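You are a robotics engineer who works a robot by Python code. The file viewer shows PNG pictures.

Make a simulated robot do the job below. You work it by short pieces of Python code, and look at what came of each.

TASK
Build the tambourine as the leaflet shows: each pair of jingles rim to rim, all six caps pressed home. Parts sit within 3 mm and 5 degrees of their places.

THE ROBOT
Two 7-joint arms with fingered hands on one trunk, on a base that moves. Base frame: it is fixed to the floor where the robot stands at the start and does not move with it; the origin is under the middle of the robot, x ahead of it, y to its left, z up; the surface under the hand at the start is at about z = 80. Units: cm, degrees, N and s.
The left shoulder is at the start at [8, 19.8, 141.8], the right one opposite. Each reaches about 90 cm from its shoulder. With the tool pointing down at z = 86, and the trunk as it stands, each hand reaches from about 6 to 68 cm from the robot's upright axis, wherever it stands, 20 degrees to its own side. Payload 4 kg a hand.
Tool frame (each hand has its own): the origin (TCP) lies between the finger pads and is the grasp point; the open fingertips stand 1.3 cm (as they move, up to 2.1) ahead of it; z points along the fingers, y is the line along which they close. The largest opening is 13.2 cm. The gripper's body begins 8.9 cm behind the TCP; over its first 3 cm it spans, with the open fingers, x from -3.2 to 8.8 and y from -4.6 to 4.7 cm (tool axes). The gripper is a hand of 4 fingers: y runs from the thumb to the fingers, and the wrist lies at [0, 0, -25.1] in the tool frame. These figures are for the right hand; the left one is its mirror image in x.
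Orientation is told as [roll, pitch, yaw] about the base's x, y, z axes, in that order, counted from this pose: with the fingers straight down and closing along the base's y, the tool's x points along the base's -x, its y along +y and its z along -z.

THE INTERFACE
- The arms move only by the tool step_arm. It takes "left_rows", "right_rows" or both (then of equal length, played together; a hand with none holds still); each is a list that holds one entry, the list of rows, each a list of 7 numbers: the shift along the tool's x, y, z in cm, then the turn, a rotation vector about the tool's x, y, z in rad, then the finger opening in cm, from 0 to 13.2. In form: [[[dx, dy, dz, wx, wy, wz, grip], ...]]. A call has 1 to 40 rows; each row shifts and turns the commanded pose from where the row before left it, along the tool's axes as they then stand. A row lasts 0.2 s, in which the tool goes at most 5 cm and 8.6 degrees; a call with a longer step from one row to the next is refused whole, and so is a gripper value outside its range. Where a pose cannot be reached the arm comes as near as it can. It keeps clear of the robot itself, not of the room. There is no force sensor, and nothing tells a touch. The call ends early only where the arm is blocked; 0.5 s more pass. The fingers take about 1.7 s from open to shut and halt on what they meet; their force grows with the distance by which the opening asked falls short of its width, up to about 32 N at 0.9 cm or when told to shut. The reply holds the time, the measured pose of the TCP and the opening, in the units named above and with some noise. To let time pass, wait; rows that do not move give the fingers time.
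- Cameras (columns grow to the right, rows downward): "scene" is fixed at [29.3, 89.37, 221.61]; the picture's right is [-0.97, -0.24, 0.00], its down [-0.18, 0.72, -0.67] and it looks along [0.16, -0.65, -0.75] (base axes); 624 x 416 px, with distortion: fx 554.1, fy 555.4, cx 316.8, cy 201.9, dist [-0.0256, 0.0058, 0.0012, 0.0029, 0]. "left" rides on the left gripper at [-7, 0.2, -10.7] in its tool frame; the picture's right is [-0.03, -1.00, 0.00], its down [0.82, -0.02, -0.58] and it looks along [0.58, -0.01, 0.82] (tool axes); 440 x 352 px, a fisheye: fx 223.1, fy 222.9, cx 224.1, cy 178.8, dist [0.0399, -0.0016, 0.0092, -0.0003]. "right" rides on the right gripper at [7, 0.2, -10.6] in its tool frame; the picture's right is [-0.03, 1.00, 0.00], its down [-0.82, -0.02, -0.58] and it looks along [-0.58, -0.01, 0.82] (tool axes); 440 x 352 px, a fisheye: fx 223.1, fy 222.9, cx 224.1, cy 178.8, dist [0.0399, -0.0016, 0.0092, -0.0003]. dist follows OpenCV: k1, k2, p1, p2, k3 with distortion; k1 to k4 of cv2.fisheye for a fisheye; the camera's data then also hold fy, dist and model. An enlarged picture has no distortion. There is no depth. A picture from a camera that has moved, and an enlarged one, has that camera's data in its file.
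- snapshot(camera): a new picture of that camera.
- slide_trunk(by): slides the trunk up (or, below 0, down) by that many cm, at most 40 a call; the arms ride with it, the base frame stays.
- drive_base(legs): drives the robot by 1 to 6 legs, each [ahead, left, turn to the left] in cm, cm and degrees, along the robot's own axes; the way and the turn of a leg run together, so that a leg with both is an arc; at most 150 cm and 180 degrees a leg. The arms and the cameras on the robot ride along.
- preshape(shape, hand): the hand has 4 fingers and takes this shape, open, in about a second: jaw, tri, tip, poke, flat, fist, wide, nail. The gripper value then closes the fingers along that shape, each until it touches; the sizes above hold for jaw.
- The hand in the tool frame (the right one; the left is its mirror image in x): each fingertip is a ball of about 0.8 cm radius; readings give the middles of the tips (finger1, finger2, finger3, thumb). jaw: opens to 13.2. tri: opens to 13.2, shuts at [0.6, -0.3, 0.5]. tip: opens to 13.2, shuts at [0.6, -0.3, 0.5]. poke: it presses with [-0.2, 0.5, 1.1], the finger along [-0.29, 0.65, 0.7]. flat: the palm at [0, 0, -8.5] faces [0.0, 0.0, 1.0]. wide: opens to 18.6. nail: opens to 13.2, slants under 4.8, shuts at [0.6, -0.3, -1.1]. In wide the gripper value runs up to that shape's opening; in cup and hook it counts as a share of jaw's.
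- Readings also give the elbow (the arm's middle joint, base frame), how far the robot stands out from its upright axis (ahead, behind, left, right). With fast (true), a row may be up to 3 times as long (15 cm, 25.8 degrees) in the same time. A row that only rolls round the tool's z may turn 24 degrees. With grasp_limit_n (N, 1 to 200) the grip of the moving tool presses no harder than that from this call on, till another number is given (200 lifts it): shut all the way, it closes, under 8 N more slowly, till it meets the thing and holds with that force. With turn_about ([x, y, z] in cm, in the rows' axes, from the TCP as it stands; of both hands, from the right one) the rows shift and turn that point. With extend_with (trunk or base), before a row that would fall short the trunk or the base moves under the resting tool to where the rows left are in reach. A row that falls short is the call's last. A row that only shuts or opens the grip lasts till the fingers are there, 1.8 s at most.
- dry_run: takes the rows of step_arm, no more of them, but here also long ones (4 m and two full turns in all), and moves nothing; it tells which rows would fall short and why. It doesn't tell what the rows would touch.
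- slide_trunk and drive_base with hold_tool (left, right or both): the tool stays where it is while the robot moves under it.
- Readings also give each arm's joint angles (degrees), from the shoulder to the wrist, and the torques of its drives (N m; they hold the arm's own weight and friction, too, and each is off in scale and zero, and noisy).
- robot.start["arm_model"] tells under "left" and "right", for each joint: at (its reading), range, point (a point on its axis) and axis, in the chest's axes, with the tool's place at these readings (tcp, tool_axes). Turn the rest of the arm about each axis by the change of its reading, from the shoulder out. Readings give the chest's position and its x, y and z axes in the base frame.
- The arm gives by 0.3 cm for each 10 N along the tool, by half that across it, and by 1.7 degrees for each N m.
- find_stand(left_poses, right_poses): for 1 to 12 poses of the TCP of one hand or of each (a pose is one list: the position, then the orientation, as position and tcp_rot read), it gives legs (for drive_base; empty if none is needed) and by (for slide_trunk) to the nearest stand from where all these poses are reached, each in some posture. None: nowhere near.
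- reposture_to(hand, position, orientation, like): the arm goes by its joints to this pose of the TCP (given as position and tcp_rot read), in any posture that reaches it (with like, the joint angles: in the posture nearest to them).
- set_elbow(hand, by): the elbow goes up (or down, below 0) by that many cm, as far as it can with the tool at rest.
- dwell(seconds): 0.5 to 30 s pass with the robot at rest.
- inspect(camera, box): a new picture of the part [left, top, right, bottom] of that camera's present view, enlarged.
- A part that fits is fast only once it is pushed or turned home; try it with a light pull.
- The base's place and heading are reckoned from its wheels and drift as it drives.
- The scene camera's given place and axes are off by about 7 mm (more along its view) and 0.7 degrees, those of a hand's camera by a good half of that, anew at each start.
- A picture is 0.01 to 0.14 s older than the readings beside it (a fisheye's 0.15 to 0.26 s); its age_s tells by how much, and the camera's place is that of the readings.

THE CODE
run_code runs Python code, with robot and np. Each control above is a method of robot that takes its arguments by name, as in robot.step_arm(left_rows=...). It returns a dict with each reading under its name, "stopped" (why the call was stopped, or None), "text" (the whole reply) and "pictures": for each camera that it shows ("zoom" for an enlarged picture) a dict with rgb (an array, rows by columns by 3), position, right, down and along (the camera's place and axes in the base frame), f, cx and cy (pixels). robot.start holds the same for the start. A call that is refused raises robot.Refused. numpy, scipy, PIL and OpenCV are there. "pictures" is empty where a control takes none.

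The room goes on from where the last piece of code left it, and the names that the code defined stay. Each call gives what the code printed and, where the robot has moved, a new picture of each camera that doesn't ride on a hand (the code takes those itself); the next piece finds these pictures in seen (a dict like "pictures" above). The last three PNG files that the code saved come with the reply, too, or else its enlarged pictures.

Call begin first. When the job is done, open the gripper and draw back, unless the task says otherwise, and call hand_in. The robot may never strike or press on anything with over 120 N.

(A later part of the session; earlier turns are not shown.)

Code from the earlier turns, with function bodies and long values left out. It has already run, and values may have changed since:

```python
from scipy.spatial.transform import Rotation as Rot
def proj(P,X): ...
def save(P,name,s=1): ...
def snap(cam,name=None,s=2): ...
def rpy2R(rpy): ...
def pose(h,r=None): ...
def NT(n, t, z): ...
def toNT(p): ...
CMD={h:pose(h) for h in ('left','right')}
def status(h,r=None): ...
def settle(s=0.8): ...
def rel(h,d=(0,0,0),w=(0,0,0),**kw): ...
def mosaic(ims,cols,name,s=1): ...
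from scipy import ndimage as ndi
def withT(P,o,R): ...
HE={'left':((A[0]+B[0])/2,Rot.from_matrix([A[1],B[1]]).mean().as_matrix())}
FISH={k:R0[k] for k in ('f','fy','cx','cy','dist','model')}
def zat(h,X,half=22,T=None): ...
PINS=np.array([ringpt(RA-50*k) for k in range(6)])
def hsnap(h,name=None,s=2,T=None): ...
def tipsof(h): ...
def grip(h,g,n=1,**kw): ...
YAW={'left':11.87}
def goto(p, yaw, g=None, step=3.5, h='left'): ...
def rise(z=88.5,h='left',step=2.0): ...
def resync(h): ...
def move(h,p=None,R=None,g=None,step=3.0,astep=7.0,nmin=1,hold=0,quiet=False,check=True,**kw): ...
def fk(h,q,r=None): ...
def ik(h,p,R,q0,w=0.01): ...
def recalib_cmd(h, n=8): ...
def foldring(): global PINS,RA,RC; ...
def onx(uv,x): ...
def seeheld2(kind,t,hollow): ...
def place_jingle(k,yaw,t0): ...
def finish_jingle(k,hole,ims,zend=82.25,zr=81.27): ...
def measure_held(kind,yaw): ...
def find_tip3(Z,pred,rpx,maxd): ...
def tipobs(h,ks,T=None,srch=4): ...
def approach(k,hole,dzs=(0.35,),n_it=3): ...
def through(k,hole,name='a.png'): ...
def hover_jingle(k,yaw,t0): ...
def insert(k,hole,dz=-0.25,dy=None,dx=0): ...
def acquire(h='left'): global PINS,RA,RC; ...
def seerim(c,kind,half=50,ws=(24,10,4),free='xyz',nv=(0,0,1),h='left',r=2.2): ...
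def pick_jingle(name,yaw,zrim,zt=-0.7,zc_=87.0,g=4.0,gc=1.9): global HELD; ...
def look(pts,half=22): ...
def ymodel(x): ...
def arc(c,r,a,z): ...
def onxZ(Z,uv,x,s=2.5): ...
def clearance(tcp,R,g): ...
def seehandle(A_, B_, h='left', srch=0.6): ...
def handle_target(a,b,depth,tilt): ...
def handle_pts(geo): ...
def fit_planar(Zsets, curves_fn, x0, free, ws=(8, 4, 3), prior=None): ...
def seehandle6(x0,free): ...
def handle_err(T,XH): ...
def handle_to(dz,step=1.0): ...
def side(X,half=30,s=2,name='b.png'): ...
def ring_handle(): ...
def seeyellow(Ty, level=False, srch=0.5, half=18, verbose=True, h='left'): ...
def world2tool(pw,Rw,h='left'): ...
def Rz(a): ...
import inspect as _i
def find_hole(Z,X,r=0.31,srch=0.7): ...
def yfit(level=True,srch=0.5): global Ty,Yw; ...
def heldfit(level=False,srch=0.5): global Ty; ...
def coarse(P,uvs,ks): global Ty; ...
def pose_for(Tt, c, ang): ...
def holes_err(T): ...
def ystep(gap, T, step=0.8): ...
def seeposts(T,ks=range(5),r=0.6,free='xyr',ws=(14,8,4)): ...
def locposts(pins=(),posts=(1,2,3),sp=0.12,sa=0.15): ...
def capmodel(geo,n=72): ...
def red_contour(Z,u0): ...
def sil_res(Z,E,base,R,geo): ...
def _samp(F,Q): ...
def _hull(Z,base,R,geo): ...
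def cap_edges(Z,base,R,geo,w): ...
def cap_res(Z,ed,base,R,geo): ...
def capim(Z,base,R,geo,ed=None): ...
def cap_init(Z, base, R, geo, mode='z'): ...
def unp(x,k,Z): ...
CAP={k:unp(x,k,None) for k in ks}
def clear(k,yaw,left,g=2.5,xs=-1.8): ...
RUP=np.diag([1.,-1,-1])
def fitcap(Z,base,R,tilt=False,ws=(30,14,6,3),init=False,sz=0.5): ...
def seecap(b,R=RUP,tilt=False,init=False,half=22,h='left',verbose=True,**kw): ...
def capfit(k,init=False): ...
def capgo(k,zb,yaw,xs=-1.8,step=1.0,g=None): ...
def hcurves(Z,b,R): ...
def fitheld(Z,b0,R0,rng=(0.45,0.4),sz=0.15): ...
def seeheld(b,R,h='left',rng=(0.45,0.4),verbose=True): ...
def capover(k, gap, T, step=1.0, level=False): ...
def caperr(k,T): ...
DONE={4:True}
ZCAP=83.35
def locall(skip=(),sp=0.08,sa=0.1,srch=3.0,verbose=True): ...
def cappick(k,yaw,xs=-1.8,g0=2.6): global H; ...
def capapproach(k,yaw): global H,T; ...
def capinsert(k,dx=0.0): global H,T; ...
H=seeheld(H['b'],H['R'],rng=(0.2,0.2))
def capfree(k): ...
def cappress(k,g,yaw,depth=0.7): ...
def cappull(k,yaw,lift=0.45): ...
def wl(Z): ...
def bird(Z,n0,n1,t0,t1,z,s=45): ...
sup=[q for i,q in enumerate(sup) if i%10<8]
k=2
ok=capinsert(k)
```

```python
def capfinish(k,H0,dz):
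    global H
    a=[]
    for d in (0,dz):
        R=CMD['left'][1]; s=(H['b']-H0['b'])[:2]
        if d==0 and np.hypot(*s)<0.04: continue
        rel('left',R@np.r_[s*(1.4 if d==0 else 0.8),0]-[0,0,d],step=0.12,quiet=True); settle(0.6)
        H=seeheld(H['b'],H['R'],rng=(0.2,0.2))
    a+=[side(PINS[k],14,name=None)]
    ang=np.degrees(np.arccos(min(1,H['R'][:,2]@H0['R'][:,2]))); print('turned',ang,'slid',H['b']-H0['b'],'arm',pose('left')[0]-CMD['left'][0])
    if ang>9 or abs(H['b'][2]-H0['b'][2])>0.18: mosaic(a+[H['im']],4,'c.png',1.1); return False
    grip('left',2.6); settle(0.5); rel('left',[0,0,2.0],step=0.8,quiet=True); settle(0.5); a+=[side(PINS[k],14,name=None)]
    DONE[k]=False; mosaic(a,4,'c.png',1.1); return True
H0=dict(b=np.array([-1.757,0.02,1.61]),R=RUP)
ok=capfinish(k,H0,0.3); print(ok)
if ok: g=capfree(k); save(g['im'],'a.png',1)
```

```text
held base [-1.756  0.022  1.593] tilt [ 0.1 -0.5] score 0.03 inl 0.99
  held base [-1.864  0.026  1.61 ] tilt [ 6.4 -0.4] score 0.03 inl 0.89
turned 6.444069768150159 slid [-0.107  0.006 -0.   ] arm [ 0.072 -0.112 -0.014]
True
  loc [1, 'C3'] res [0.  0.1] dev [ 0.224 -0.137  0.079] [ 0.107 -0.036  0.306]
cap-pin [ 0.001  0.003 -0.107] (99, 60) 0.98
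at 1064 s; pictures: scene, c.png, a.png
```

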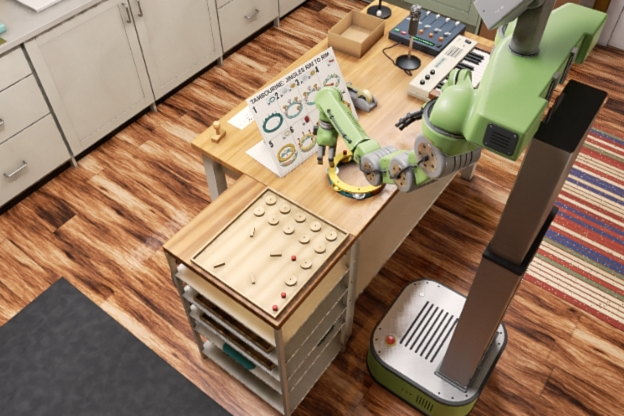

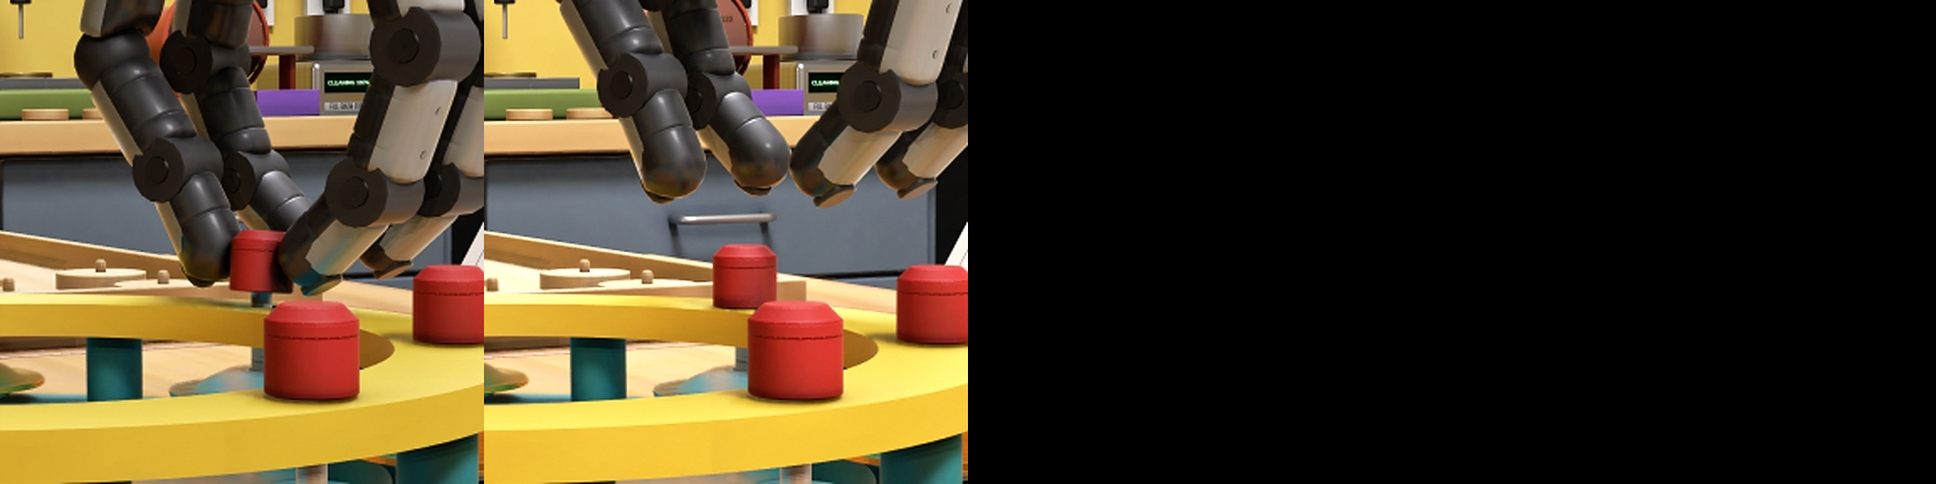

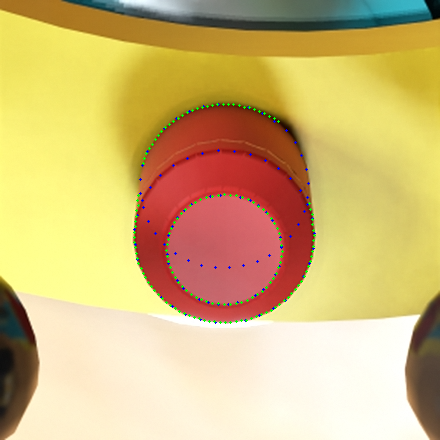

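```python
a=cappress(k,g,185); a+=cappull(k,185); mosaic(a,3,'c.png',1.4)
T,ims,n=locall(sp=0.15,sa=0.2); foldring(); DONE[k]=True; YAW['left']=185
cappick('c1',157,g0=2.3)
```

```text
WARNING: off command by [ 0.205 -0.185  0.879]
press give [ 0.22 -0.03  0.76] N 25
  loc [1, 'C3'] res [0.1 0. ] dev [ 0.176 -0.051  0.102] [ 0.114 -0.033  0.296]
cap-pin [ 0.041  0.028 -0.065] (96, 60) 0.98
  cap base [-1.725  0.093  1.672] mid [-1.72  0.09  0.67] tilt [ 0.5 -0.4] n (95, 60) inl 0.95
  loc [1, 'C2', 'C3'] res [0.4 0.8 0.4] dev [ 0.205 -0.024  0.108] [0.2   0.003 0.358]
  ring now [ 46.776 -45.643] 102.16425304856612
  cap base [-1.76  -0.174  6.738] mid [-1.75 -0.18  5.74] tilt [ 0.6 -0.1] n (97, 60) inl 1.0
  cap base [-1.873  0.003  3.354] mid [-1.86  0.    2.35] tilt [ 0.6 -0.1] n (99, 60) inl 0.98
  cap base [-1.73   0.087  2.22 ] mid [-1.72  0.08  1.22] tilt [ 0.7 -0.3] n (95, 60) inl 0.98
  cap base [-1.773  0.029  1.584] mid [-1.76  0.03  0.58] tilt [ 0.7 -0.2] n (101, 59) inl 0.99
  held base [-1.768  0.052  1.413] tilt [-0.3 -2.2] score 0.0299 inl 0.99
1.04 [[-1.82, 1.36, 0.52], [1.83, 0.95, 0.26], [1.79, -0.8, 0.28], [-1.76, -1.29, 0.49]]
at 1100 s; pictures: scene, c.png, b.png
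```

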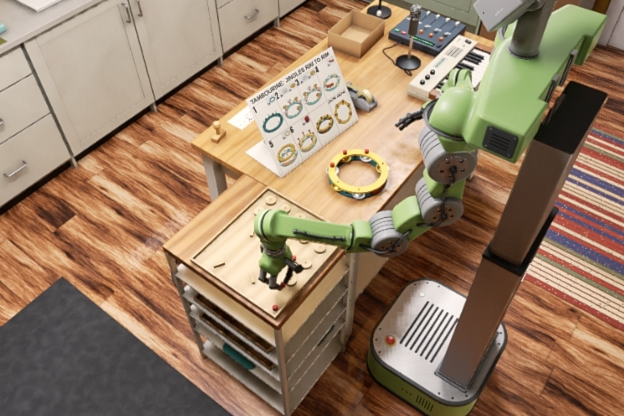

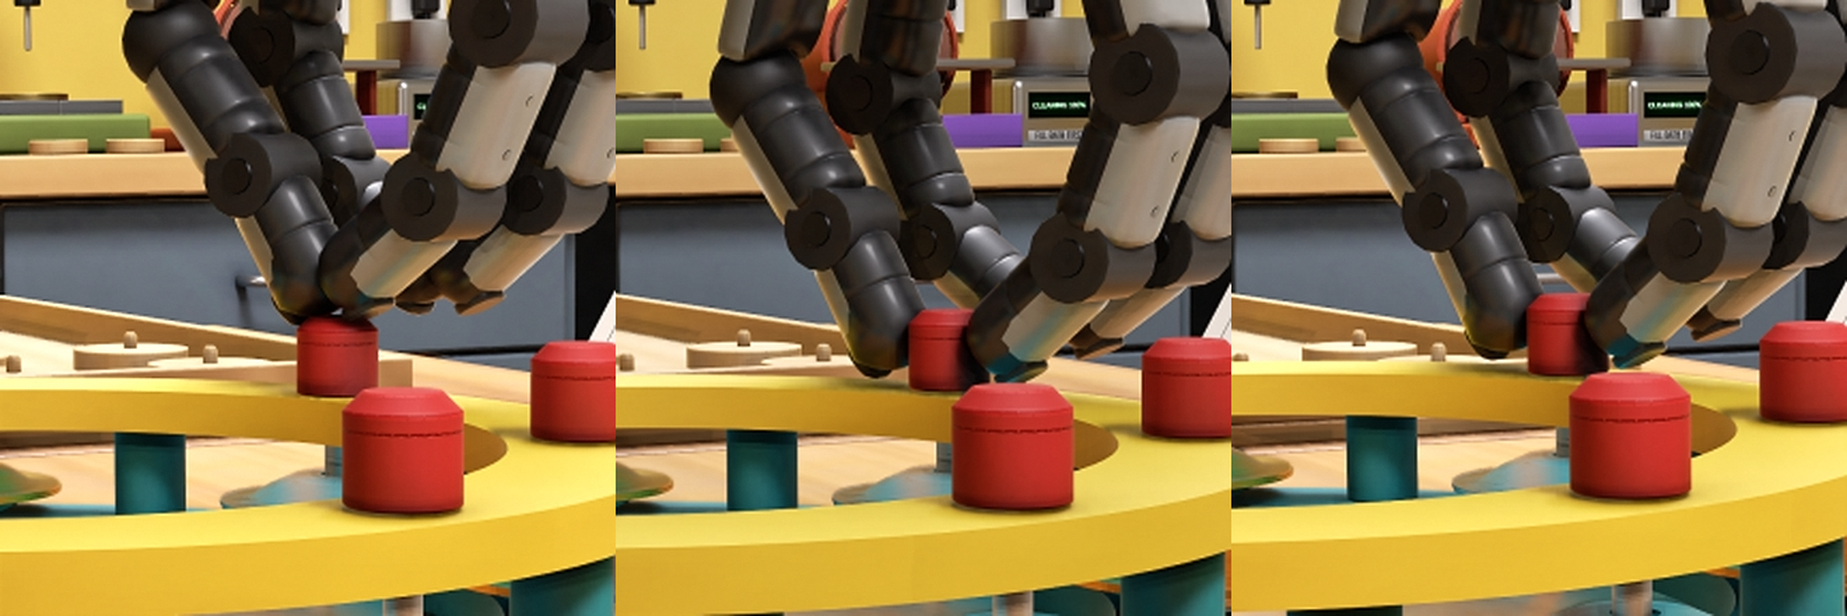

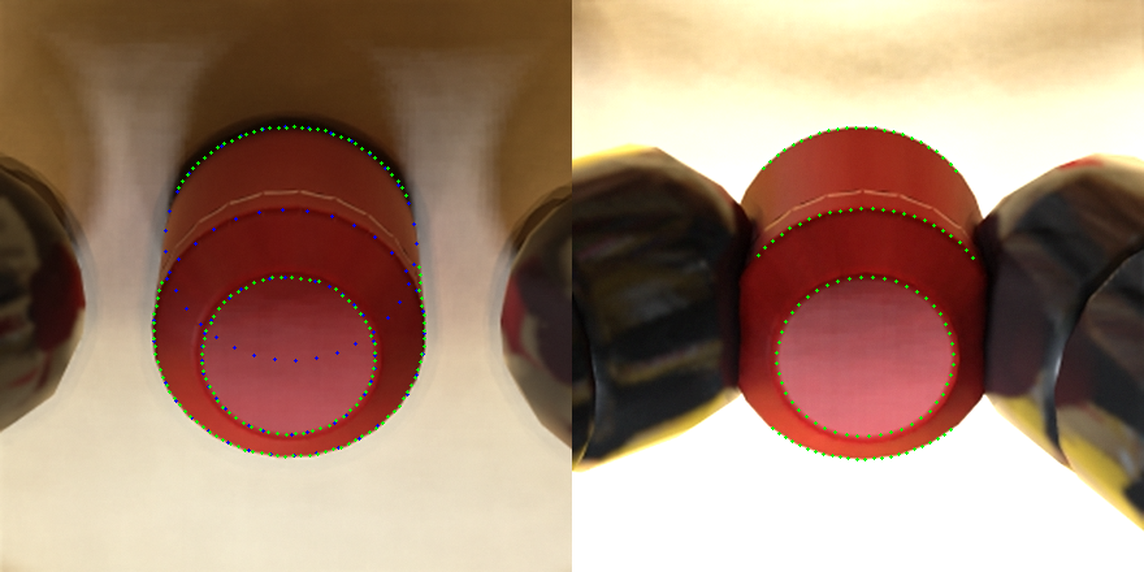

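```python
k=1; capapproach(k,215)
```

```text
held base [-1.768  0.052  1.413] tilt [-0.3 -2.2] score 0.0299 inl 0.58
  loc [0, 1, 'C2', 'C3'] res [0.3 0.4 0.5 0.4] dev [ 0.022 -0.079  0.069] [ 0.031  0.152 -0.059]
[ 0.018 -0.077  2.872]
  held base [-1.768  0.052  1.413] tilt [-0.3 -2.2] score 0.03 inl 0.57
  loc [0, 'C2', 'C3'] res [0.2 0.4 0.7] dev [-0.048  0.065 -0.026] [ 0.117  0.172 -0.044]
[-0.07   0.146  0.904]
  loc [0, 'C2', 'C3'] res [0.2 0.5 0.5] dev [-0.042  0.036  0.027] [ 0.138  0.185 -0.032]
[ 0.006 -0.029  0.403]
  loc [0, 'C2', 'C3'] res [0.3 0.4 0.4] dev [-0.124  0.048  0.059] [ 0.171  0.205 -0.026]
[-0.082  0.012  0.232]
  loc [0, 'C2', 'C3'] res [0.2 0.4 0.4] dev [-0.083  0.065  0.079] [ 0.192  0.217 -0.032]
[0.041 0.018 0.17 ]
left pos [ 54.09 -37.42  85.84] NT [ 64.169 -14.433  85.84 ] rpy [-1.8, -0.2, -145.2] grip 0.96 err [ 0.09  -0.007  0.091] [-0.26  -0.119 -0.202] j [-22.3, 18.3, 5.5, 84.0, 124.8, 141.4, 114.0] stopped None t 1110.5
at 1111 s; pictures: scene, b.png, a.png, c.png
```

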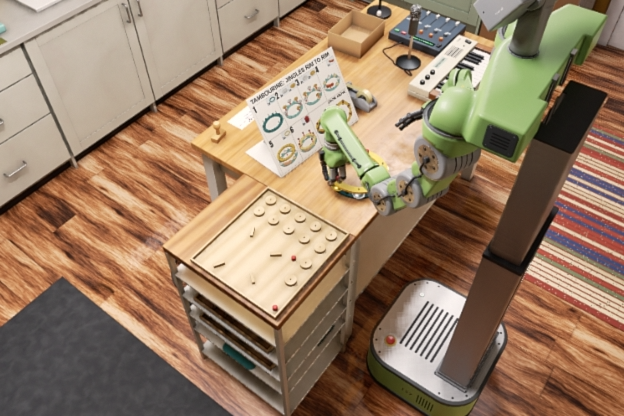

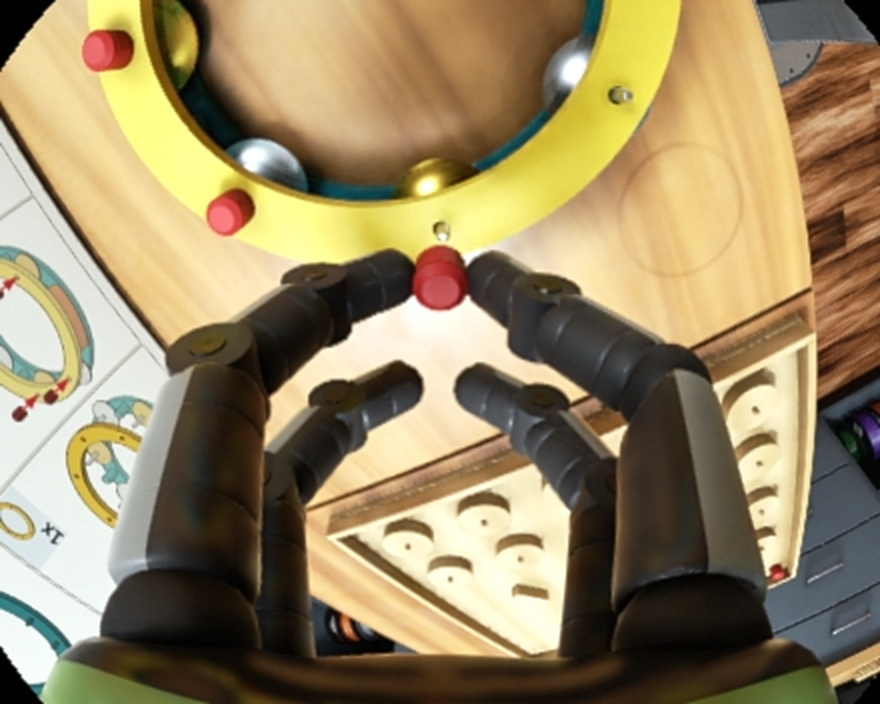

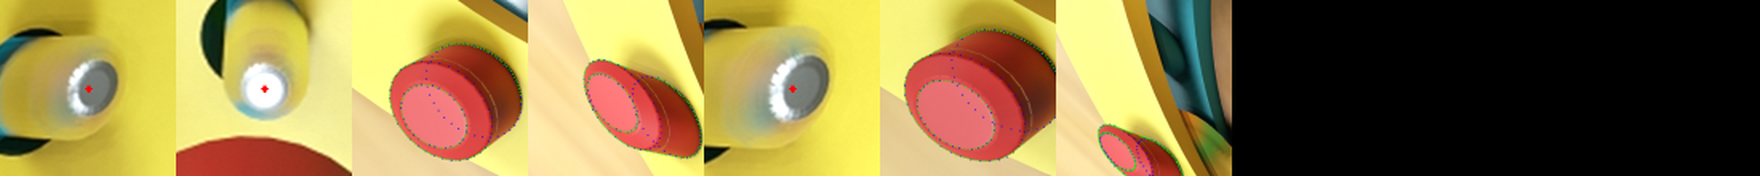

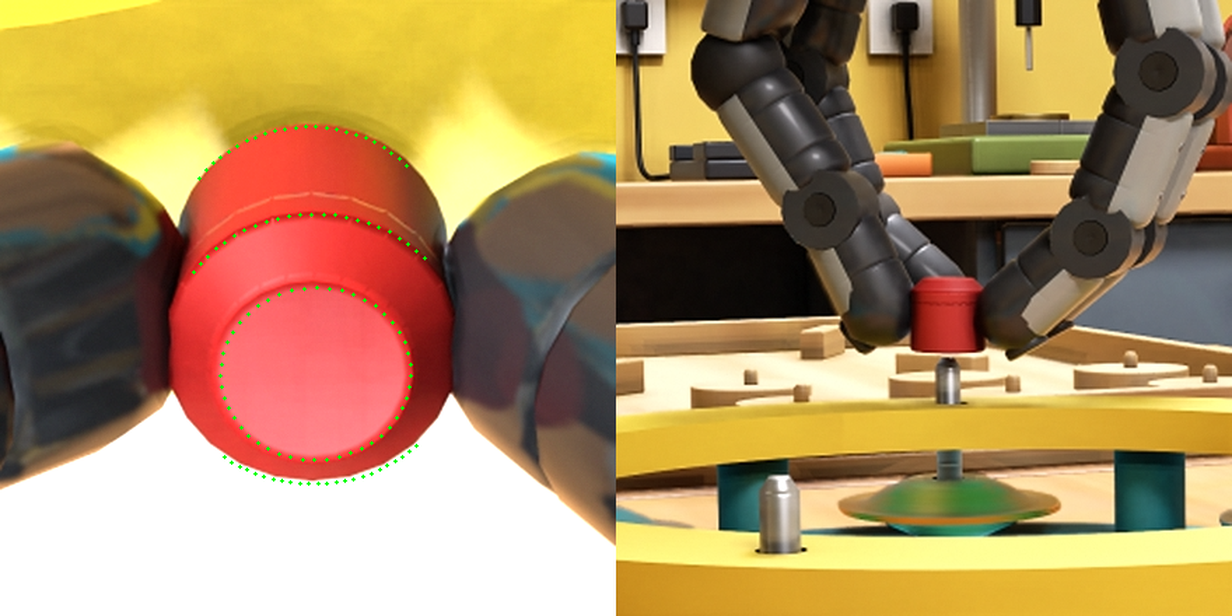

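```python
src=_i.getsource(fitheld).replace("x=least_squares(res,x,loss='cauchy',f_scale=1.0).x","x=least_squares(lambda y:res(y-1),x+1,loss='cauchy',f_scale=1.0).x-1").replace("for w in (6,4,3):","for w in (7,5,4,3):")
exec(src)
H=seeheld(H['b'],H['R'],rng=(0.1,0.1)); H=seeheld(H['b'],H['R'],rng=(0.1,0.1)); print(caperr(k,T)); save(H['im'],'a.png',1)
def capinsert(k):
    global H,T
    H0=H; e=caperr(k,T)
    rel('left',np.r_[-e[:2]*0.7,-e[2]-0.3],step=0.15,quiet=True); settle(0.6)
    H=seeheld(H['b'],H['R'],rng=(0.2,0.2))
    ang=np.degrees(np.arccos(min(1,H['R'][:,2]@H0['R'][:,2]))); print('turned',ang,'slid',H['b']-H0['b'],'arm',pose('left')[0]-CMD['left'][0])
    if ang>9 or abs(H['b'][2]-H0['b'][2])>0.13: mosaic([H['im'],side(PINS[k],14,name=None)],2,'c.png',1.1); return False
    return capfinish(k,H0,0.3)
if H['inl']>0.8 and np.hypot(*caperr(k,T)[:2])<0.13:
    ok=capinsert(k); print(ok)
    if ok: g=capfree(k)
```

```text
held base [-1.748  0.037  1.516] tilt [ 0.7 -1.2] score 0.03 inl 0.98
  held base [-1.748  0.038  1.517] tilt [ 0.7 -1.3] score 0.03 inl 0.96
[0.046 0.044 0.067]
  held base [-1.732  0.035  1.511] tilt [-0.4 -1.1] score 0.03 inl 0.98
turned 1.171267810586104 slid [ 0.016 -0.003 -0.006] arm [ 0.183 -0.056  0.199]
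  held base [-1.708 -0.021  1.491] tilt [-2.7  0.7] score 0.0299 inl 0.99
turned 3.9286876702102416 slid [ 0.04  -0.059 -0.026] arm [-0.036 -0.026  0.178]
True
  loc [0, 'C2', 'C3'] res [0.1 0.3 0.2] dev [-0.087 -0.055  0.151] [ 0.192  0.223 -0.02 ]
cap-pin [ 0.055  0.041 -0.105] (98, 60) 0.99
at 1117 s; pictures: scene, a.png, c.png
```

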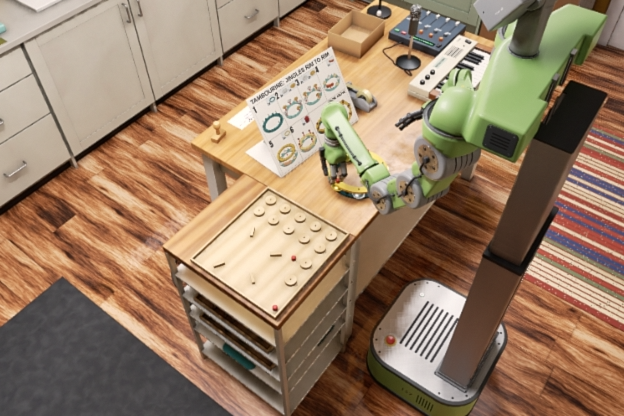

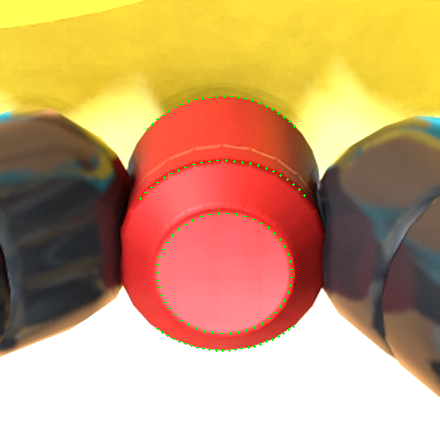

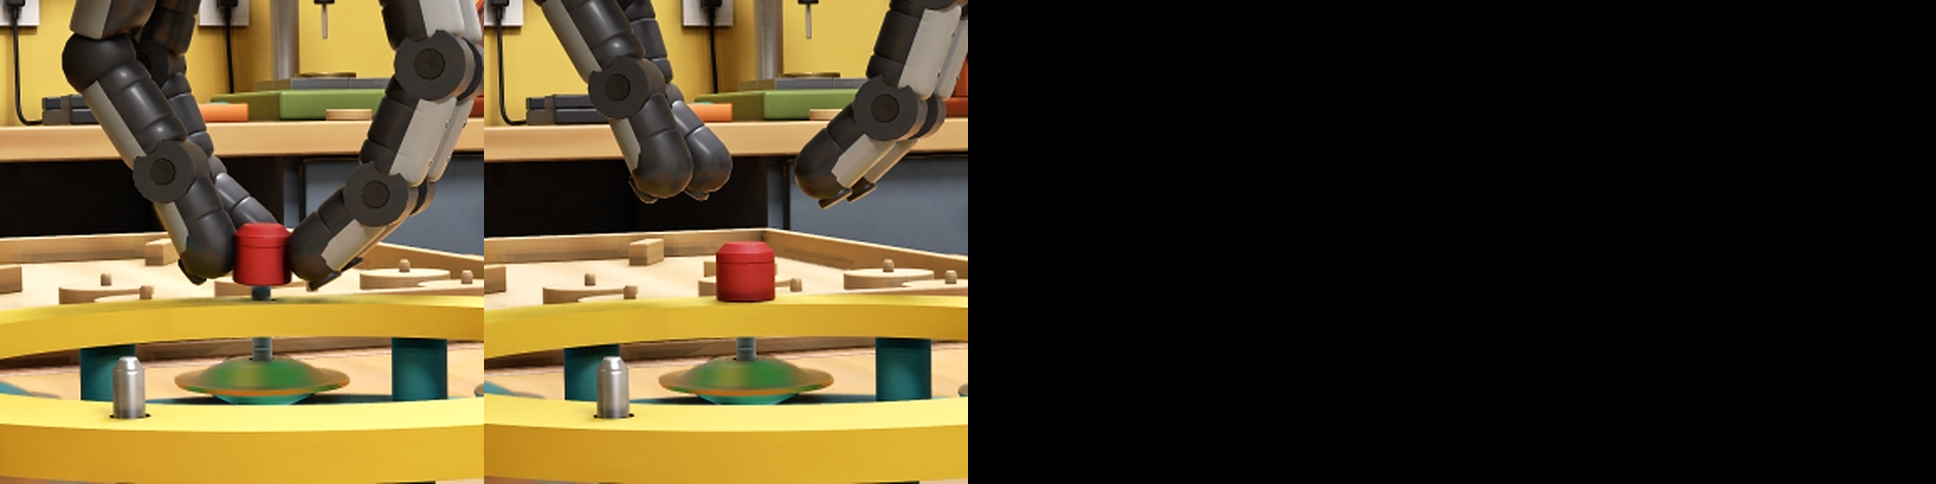

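```python
a=cappress(k,g,215); a+=cappull(k,215); mosaic(a,3,'c.png',1.4)
T,ims,n=locall(sp=0.15,sa=0.2); foldring(); DONE[k]=True; YAW['left']=215
print(' '.join('%d:%.2f'%(y,clear('c5',y,['c5','c6'],2.3)) for y in np.arange(108,122,2)))
cappick('c5',114,g0=2.3)
```

```text
WARNING: off command by [ 0.134 -0.071  1.011]
press give [0.13 0.01 0.81] N 27
  loc [0, 'C2', 'C3'] res [0.2 0.3 0.4] dev [-0.001  0.099  0.225] [ 0.192  0.234 -0.005]
cap-pin [ 0.029  0.039 -0.074] (98, 60) 0.99
  cap base [-1.694  0.13   1.591] mid [-1.69  0.13  0.59] tilt [0.3 0. ] n (96, 60) inl 0.99
  loc [0, 'C1', 'C2', 'C3'] res [0.3 1.  0.3 0.4] dev [-0.11   0.143  0.111] [0.17  0.311 0.182]
  ring now [ 46.859 -45.763] 101.9821403972322
108:-0.15 110:-0.08 112:-0.00 114:0.08 116:0.16 118:0.07 120:-0.08
  cap base [-1.503  0.125  6.849] mid [-1.5   0.12  5.85] tilt [ 0.3 -0.4] n (111, 60) inl 0.98
  cap base [-1.837 -0.042  3.395] mid [-1.83 -0.05  2.4 ] tilt [ 0.3 -0.3] n (101, 60) inl 0.96
  cap base [-1.823 -0.085  2.158] mid [-1.82 -0.09  1.16] tilt [ 0.4 -0.4] n (104, 60) inl 0.98
  cap base [-1.9    0.123  1.564] mid [-1.89  0.12  0.56] tilt [ 0.3 -0.3] n (100, 59) inl 0.94
  held base [-1.877 -0.025  1.589] tilt [-0.4 -0.9] score 0.03 inl 0.92
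1.15 [[-1.82, 1.32, 0.47], [1.79, 0.74, 0.17], [1.83, -0.69, 0.21], [-1.76, -1.29, 0.46]]
at 1152 s; pictures: scene, c.png, b.png
```

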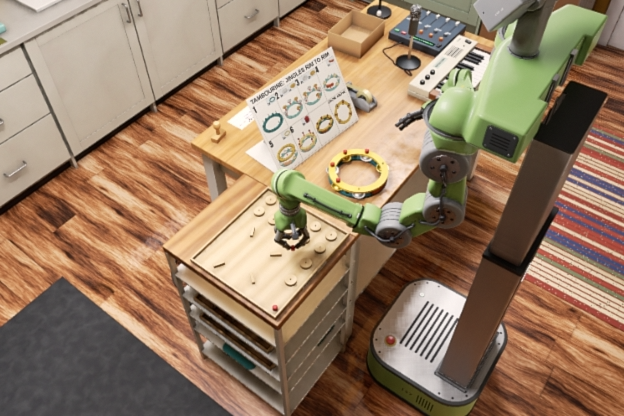

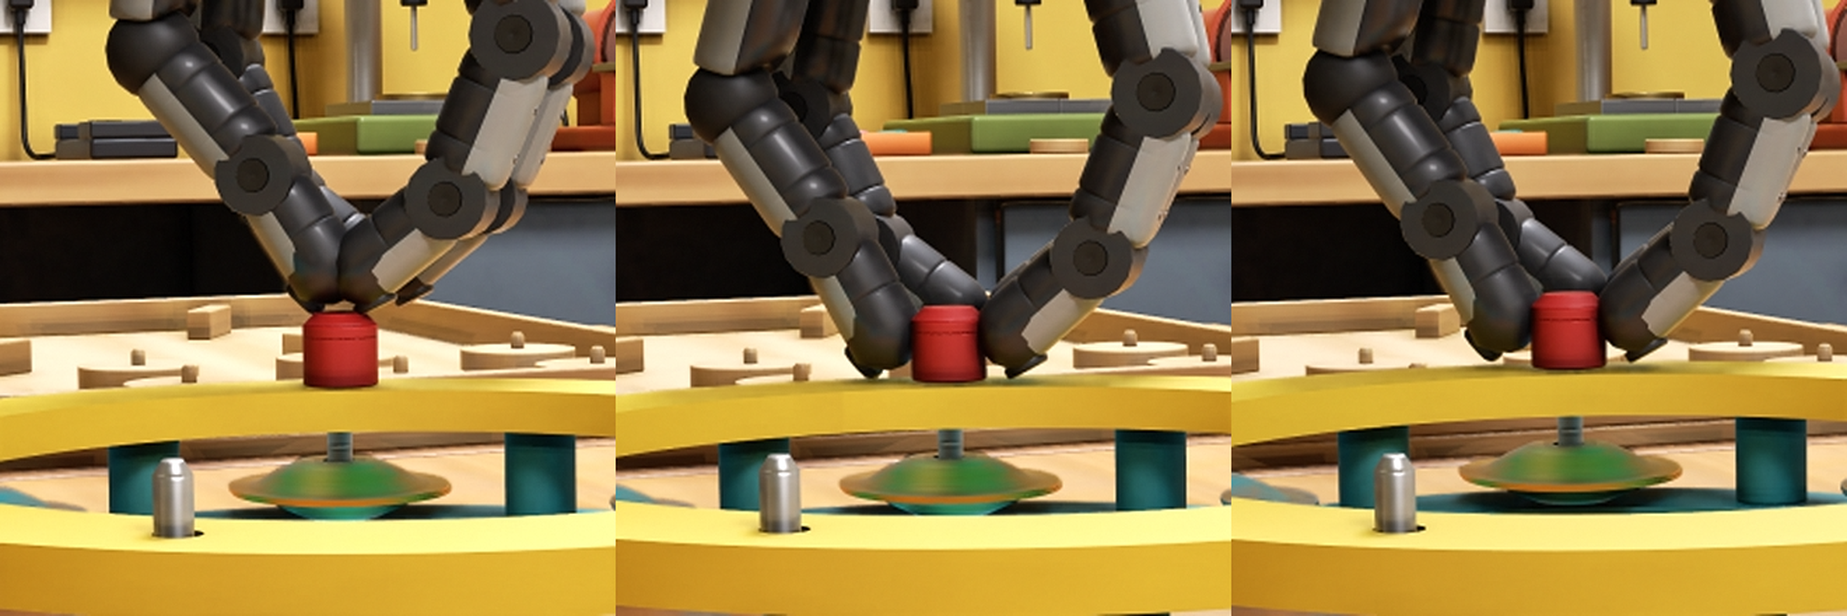

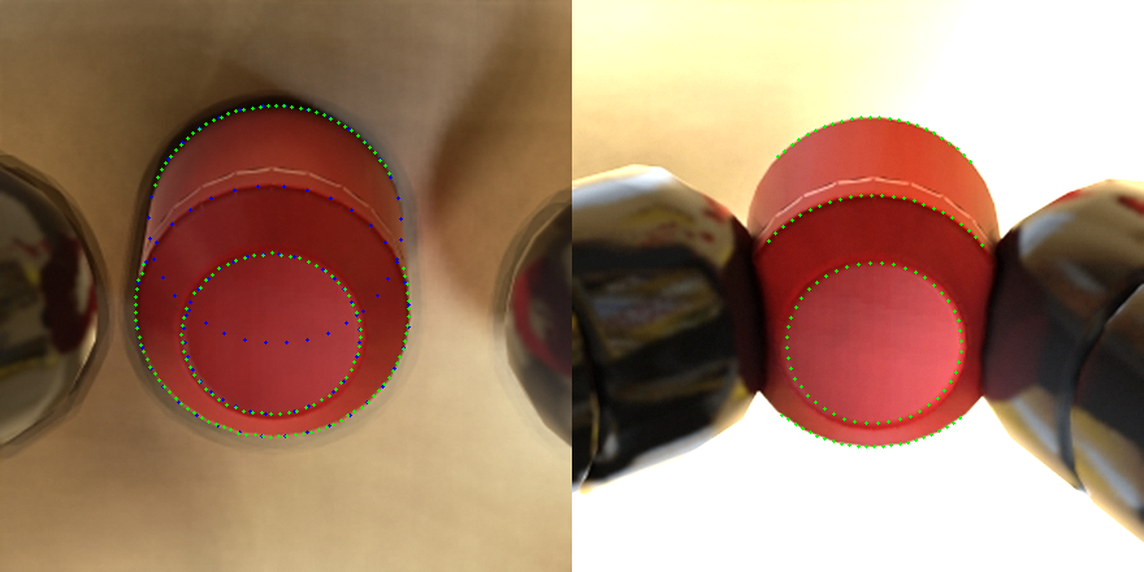

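```python
Pm=snap('left'); a=Pm['rgb'].astype(float); FM=(a.max(2)<95); FM[:120]=False; FM[290:]=True; FM=ndi.binary_dilation(ndi.binary_closing(FM,iterations=4),iterations=7)
V=withT(FISH,*HE['left'])
def visyaw(k):
    for yaw in range(60,230,10):
        R=rpy2R([0,0,yaw]); v=None
        for gap in (2.8,1.0,0.2):
            p=PINS[k]+[0,0,gap]-R@H['b']; s=set()
            for j in range(6):
                u=proj(V,R.T@(PINS[j]-p))
                if j!=k and 20<u[0]<420 and 20<u[1]<330 and not FM[int(u[1]),int(u[0])]: s.add(j)
            v=s if v is None else v&s
        print(yaw,sorted(v),end='; ')
    print()
visyaw(0); visyaw(5); save((FM*255).astype(np.uint8)[...,None].repeat(3,2),'a.png',1)
```

```text
60 [1, 2, 5]; 70 [1, 2]; 80 [1, 5]; 90 [1]; 100 []; 110 [4]; 120 []; 130 [2, 3]; 140 [2]; 150 [2, 5]; 160 [2, 4]; 170 [4]; 180 [3]; 190 []; 200 []; 210 []; 220 []; 
60 [4]; 70 [4]; 80 [3]; 90 [3]; 100 [3]; 110 []; 120 [2]; 130 []; 140 []; 150 []; 160 [0, 3]; 170 [0, 3]; 180 [0, 3]; 190 [3]; 200 []; 210 [2]; 220 [];
at 1152 s; pictures: a.png
```

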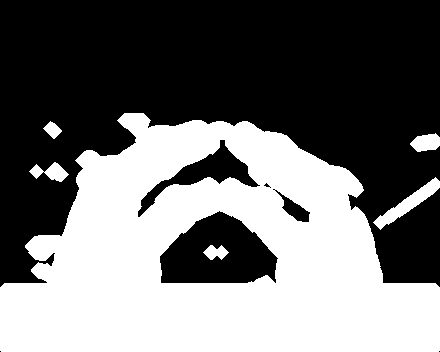

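```python
k=0; capapproach(k,65)
```

```text
held base [-1.86  -0.041  1.632] tilt [ 0.7 -0. ] score 0.0298 inl 0.82
  loc [0, 5, 'C1', 'C2'] res [0.4 0.3 0.2 0.4] dev [-0.188  0.016  0.188] [0.015 0.265 0.184]
[-0.193 -0.003  2.942]
  held base [-1.864 -0.04   1.632] tilt [ 0.9 -0.1] score 0.0293 inl 0.82
  loc [5, 'C1', 'C2'] res [0.2 0.3 0.4] dev [-0.052  0.095  0.196] [-0.    0.22  0.25]
[0.136 0.084 1.009]
  loc [5, 'C1', 'C2'] res [0.7 0.1 0.5] dev [-0.025  0.189  0.164] [0.027 0.152 0.227]
[0.029 0.093 0.321]
  loc [5, 'C1', 'C2'] res [0.2 0.1 0.3] dev [-0.027  0.187  0.174] [0.033 0.12  0.219]
[-0.    -0.     0.215]
left pos [ 44.21 -38.59  86.1 ] NT [ 55.447 -19.219  86.1  ] rpy [-0.4, 0.6, 65.0] grip 1.14 err [0.048 0.02  0.164] [-0.086 -0.124  0.003] j [-33.2, -5.6, 31.0, 83.7, 127.3, 138.8, -22.8] stopped None t 1161.0
at 1161 s; pictures: scene, b.png, a.png, c.png
```

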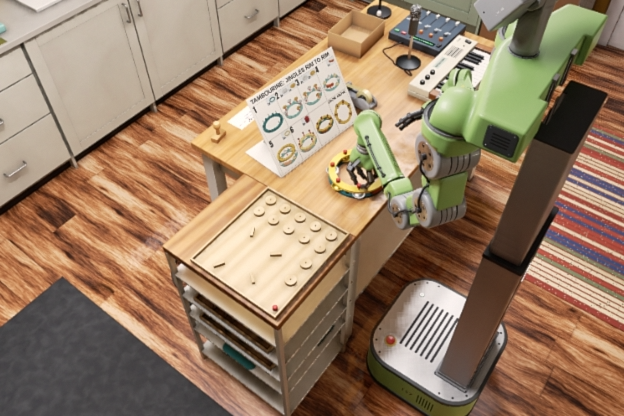

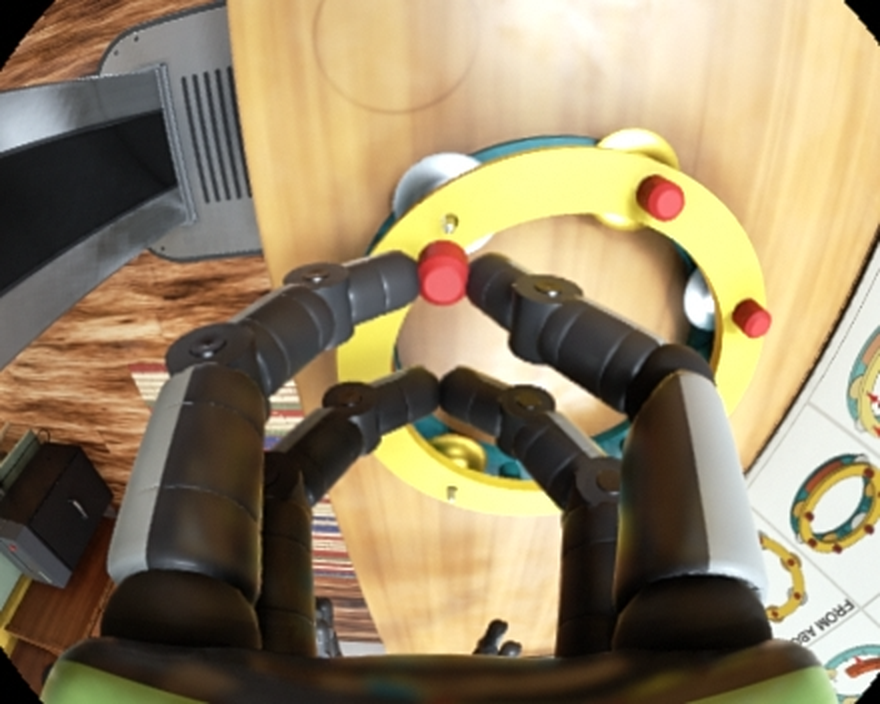

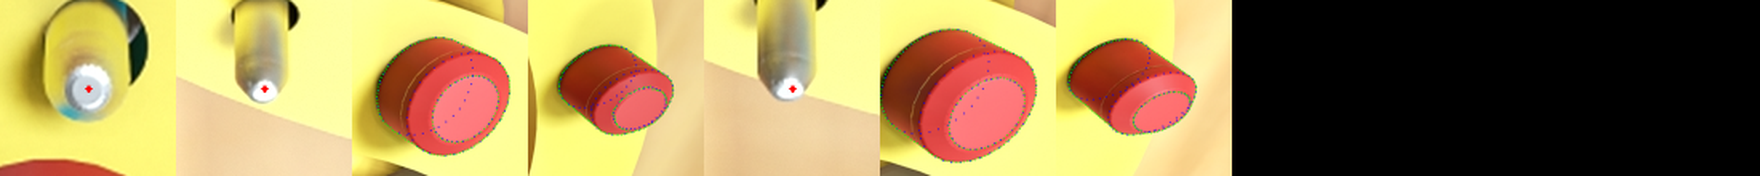

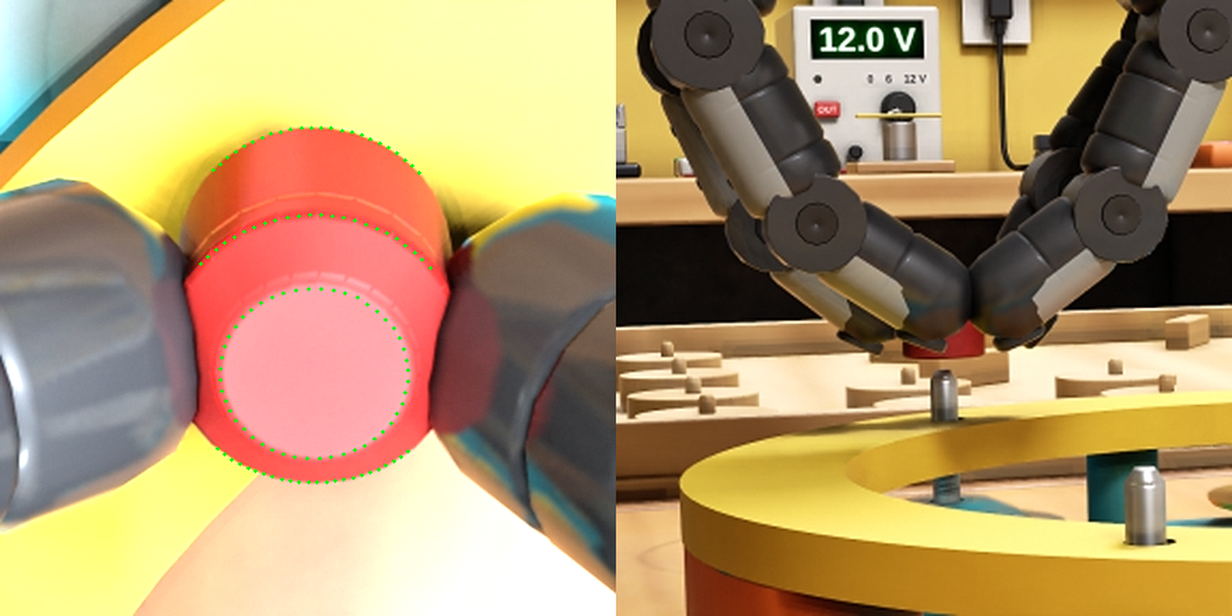

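```python
ok=capinsert(k); print(ok)
if ok:
    g=capfree(k)
    if abs(g['b'][2]-ZCAP)<0.25 and np.hypot(*(g['b'][:2]-PINS[k][:2]))<0.2:
        a=cappress(k,g,65); a+=cappull(k,65); mosaic(a,3,'b.png',1.4)
        T,ims,n=locall(sp=0.15,sa=0.2); foldring(); DONE[k]=True; YAW['left']=65
```

```text
held base [-1.888 -0.028  1.627] tilt [ 2.  -0.6] score 0.0297 inl 0.83
turned 1.326387472374296 slid [-0.024  0.012  0.001] arm [-0.033 -0.01   0.139]
  held base [-1.912  0.003  1.599] tilt [ 2.6 -1.2] score 0.0295 inl 0.82
turned 2.1198532152643437 slid [-0.048  0.043 -0.027] arm [-0.002 -0.042  0.139]
True
  loc [5, 'C1', 'C2', 'C4'] res [0.7 0.1 0.2 1.2] dev [0.014 0.097 0.188] [0.041 0.144 0.269]
cap-pin [-0.01   0.012  0.03 ] (93, 60) 0.99
WARNING: off command by [ 0.125 -0.13   0.938]
press give [ 0.02 -0.15  0.69] N 23
  loc [5, 'C1', 'C2', 'C4'] res [1.  0.1 0.1 1.3] dev [-0.036  0.142  0.215] [0.057 0.178 0.286]
cap-pin [-0.035  0.002  0.032] (94, 60) 0.99
  cap base [-1.871  0.012  1.594] mid [-1.87  0.    0.59] tilt [-0.  -0.6] n (89, 60) inl 0.99
  loc [5, 'C0', 'C1', 'C2', 'C4'] res [1.6 0.4 0.6 0.4 2.1] dev [-0.042  0.007  0.22 ] [-0.003  0.225  0.241]
  ring now [ 46.871 -45.782] 101.74141750748434
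at 1188 s; pictures: scene, c.png, b.png
```

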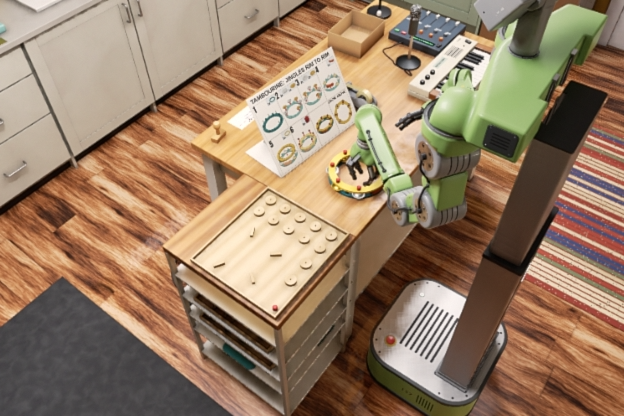

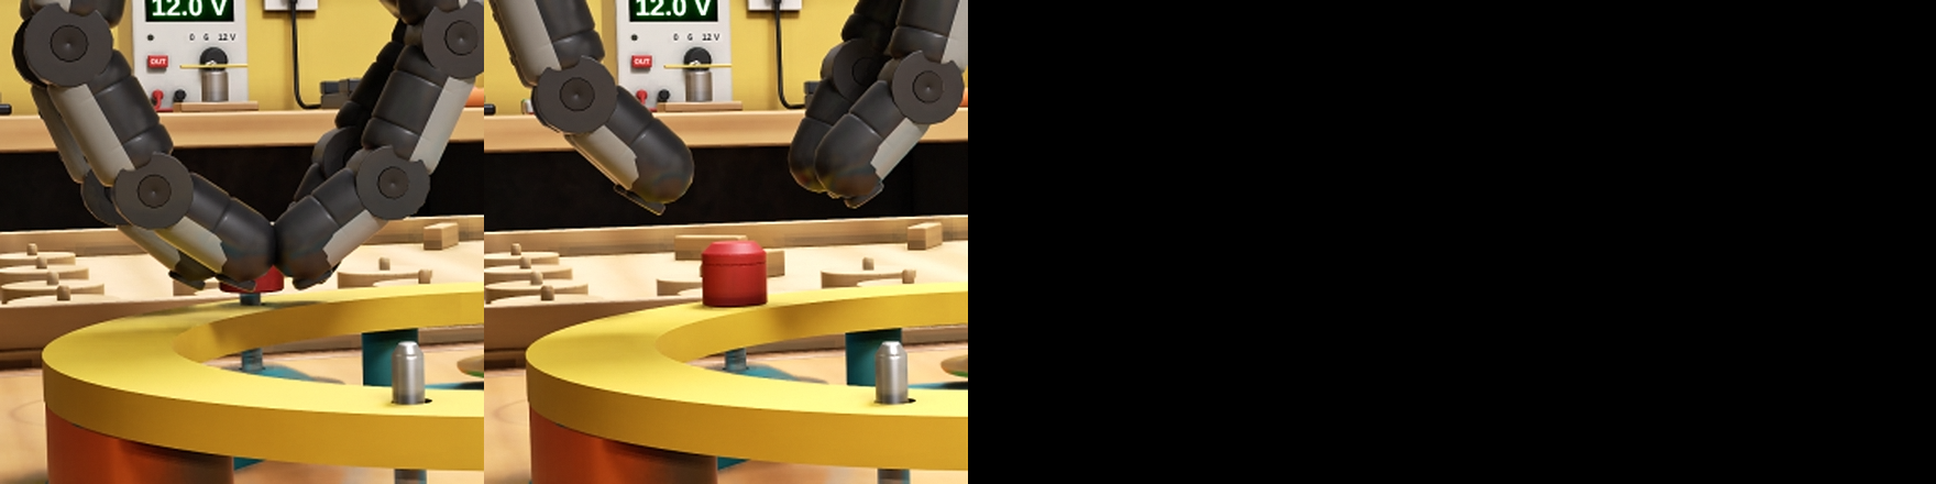

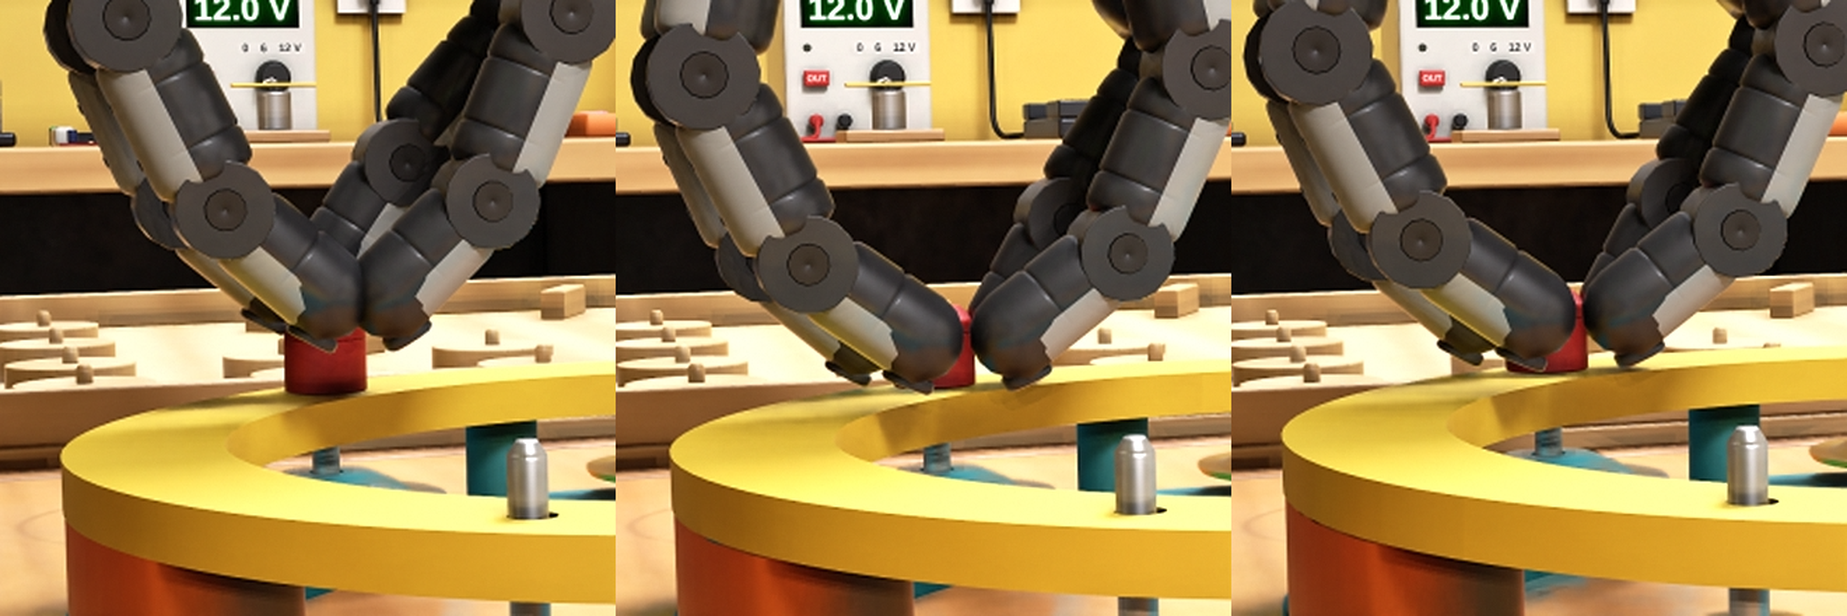

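```python
rise(88.5); goto(NT(55,29,89.0),190.0,g=13.2); settle(0.5); print(tipsof('left').round(2).tolist())
R0=rpy2R([0,0,190.0])
for sy in (1,-1):
    for sx in (1,-1):
        Rt=R0@Rot.from_euler('y',sy*20,degrees=True).as_matrix()@Rot.from_euler('x',sx*4,degrees=True).as_matrix()
        if Rt[2,0]>0 and Rt[2,1]>0: RP=Rt
print(RP.round(2), toNT(RP[:,1])-toNT(np.zeros(3)))
FT=np.array([-1.8,-7.4,0.5])
def fingerto(X,step=1.0,**kw): move('left',X-RP@FT,RP,step=step,quiet=True,**kw); settle(0.6)
fingerto(NT(50.07,34.95,80.5+5.0),step=2); status('left')
g=capfit('c6',True); print(toNT(CAP['c6']))
P1=hsnap('left','b.png',2); save(wl(zat('left',NT(50.3,34.5,82.5),50)),'a.png',2)
```

```text
[[-1.82, 7.43, 0.55], [1.84, 7.46, 0.46], [1.83, -7.39, 0.56], [-1.81, -7.42, 0.55]]
[[ 0.93  0.15  0.35]
 [ 0.16 -0.99 -0.01]
 [ 0.34  0.07 -0.94]] [ 0.508 -0.859  0.066]
left pos [62.05  6.64 87.26] NT [55.044 29.401 87.26 ] rpy [4.2, 19.9, -169.8] grip 13.16 err [-0.066 -0.006  0.191] [-0.203  0.065  0.132] j [44.5, -4.1, 11.6, 105.6, 149.7, 115.8, 40.1] stopped None t 1195.6
  cap base [-3.192 -6.473  5.556] mid [-2.85 -6.4   4.62] tilt [19.5  4.3] n (108, 60) inl 0.99
[51.082 34.076 80.346]
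at 1196 s; pictures: scene, b.png, a.png
```

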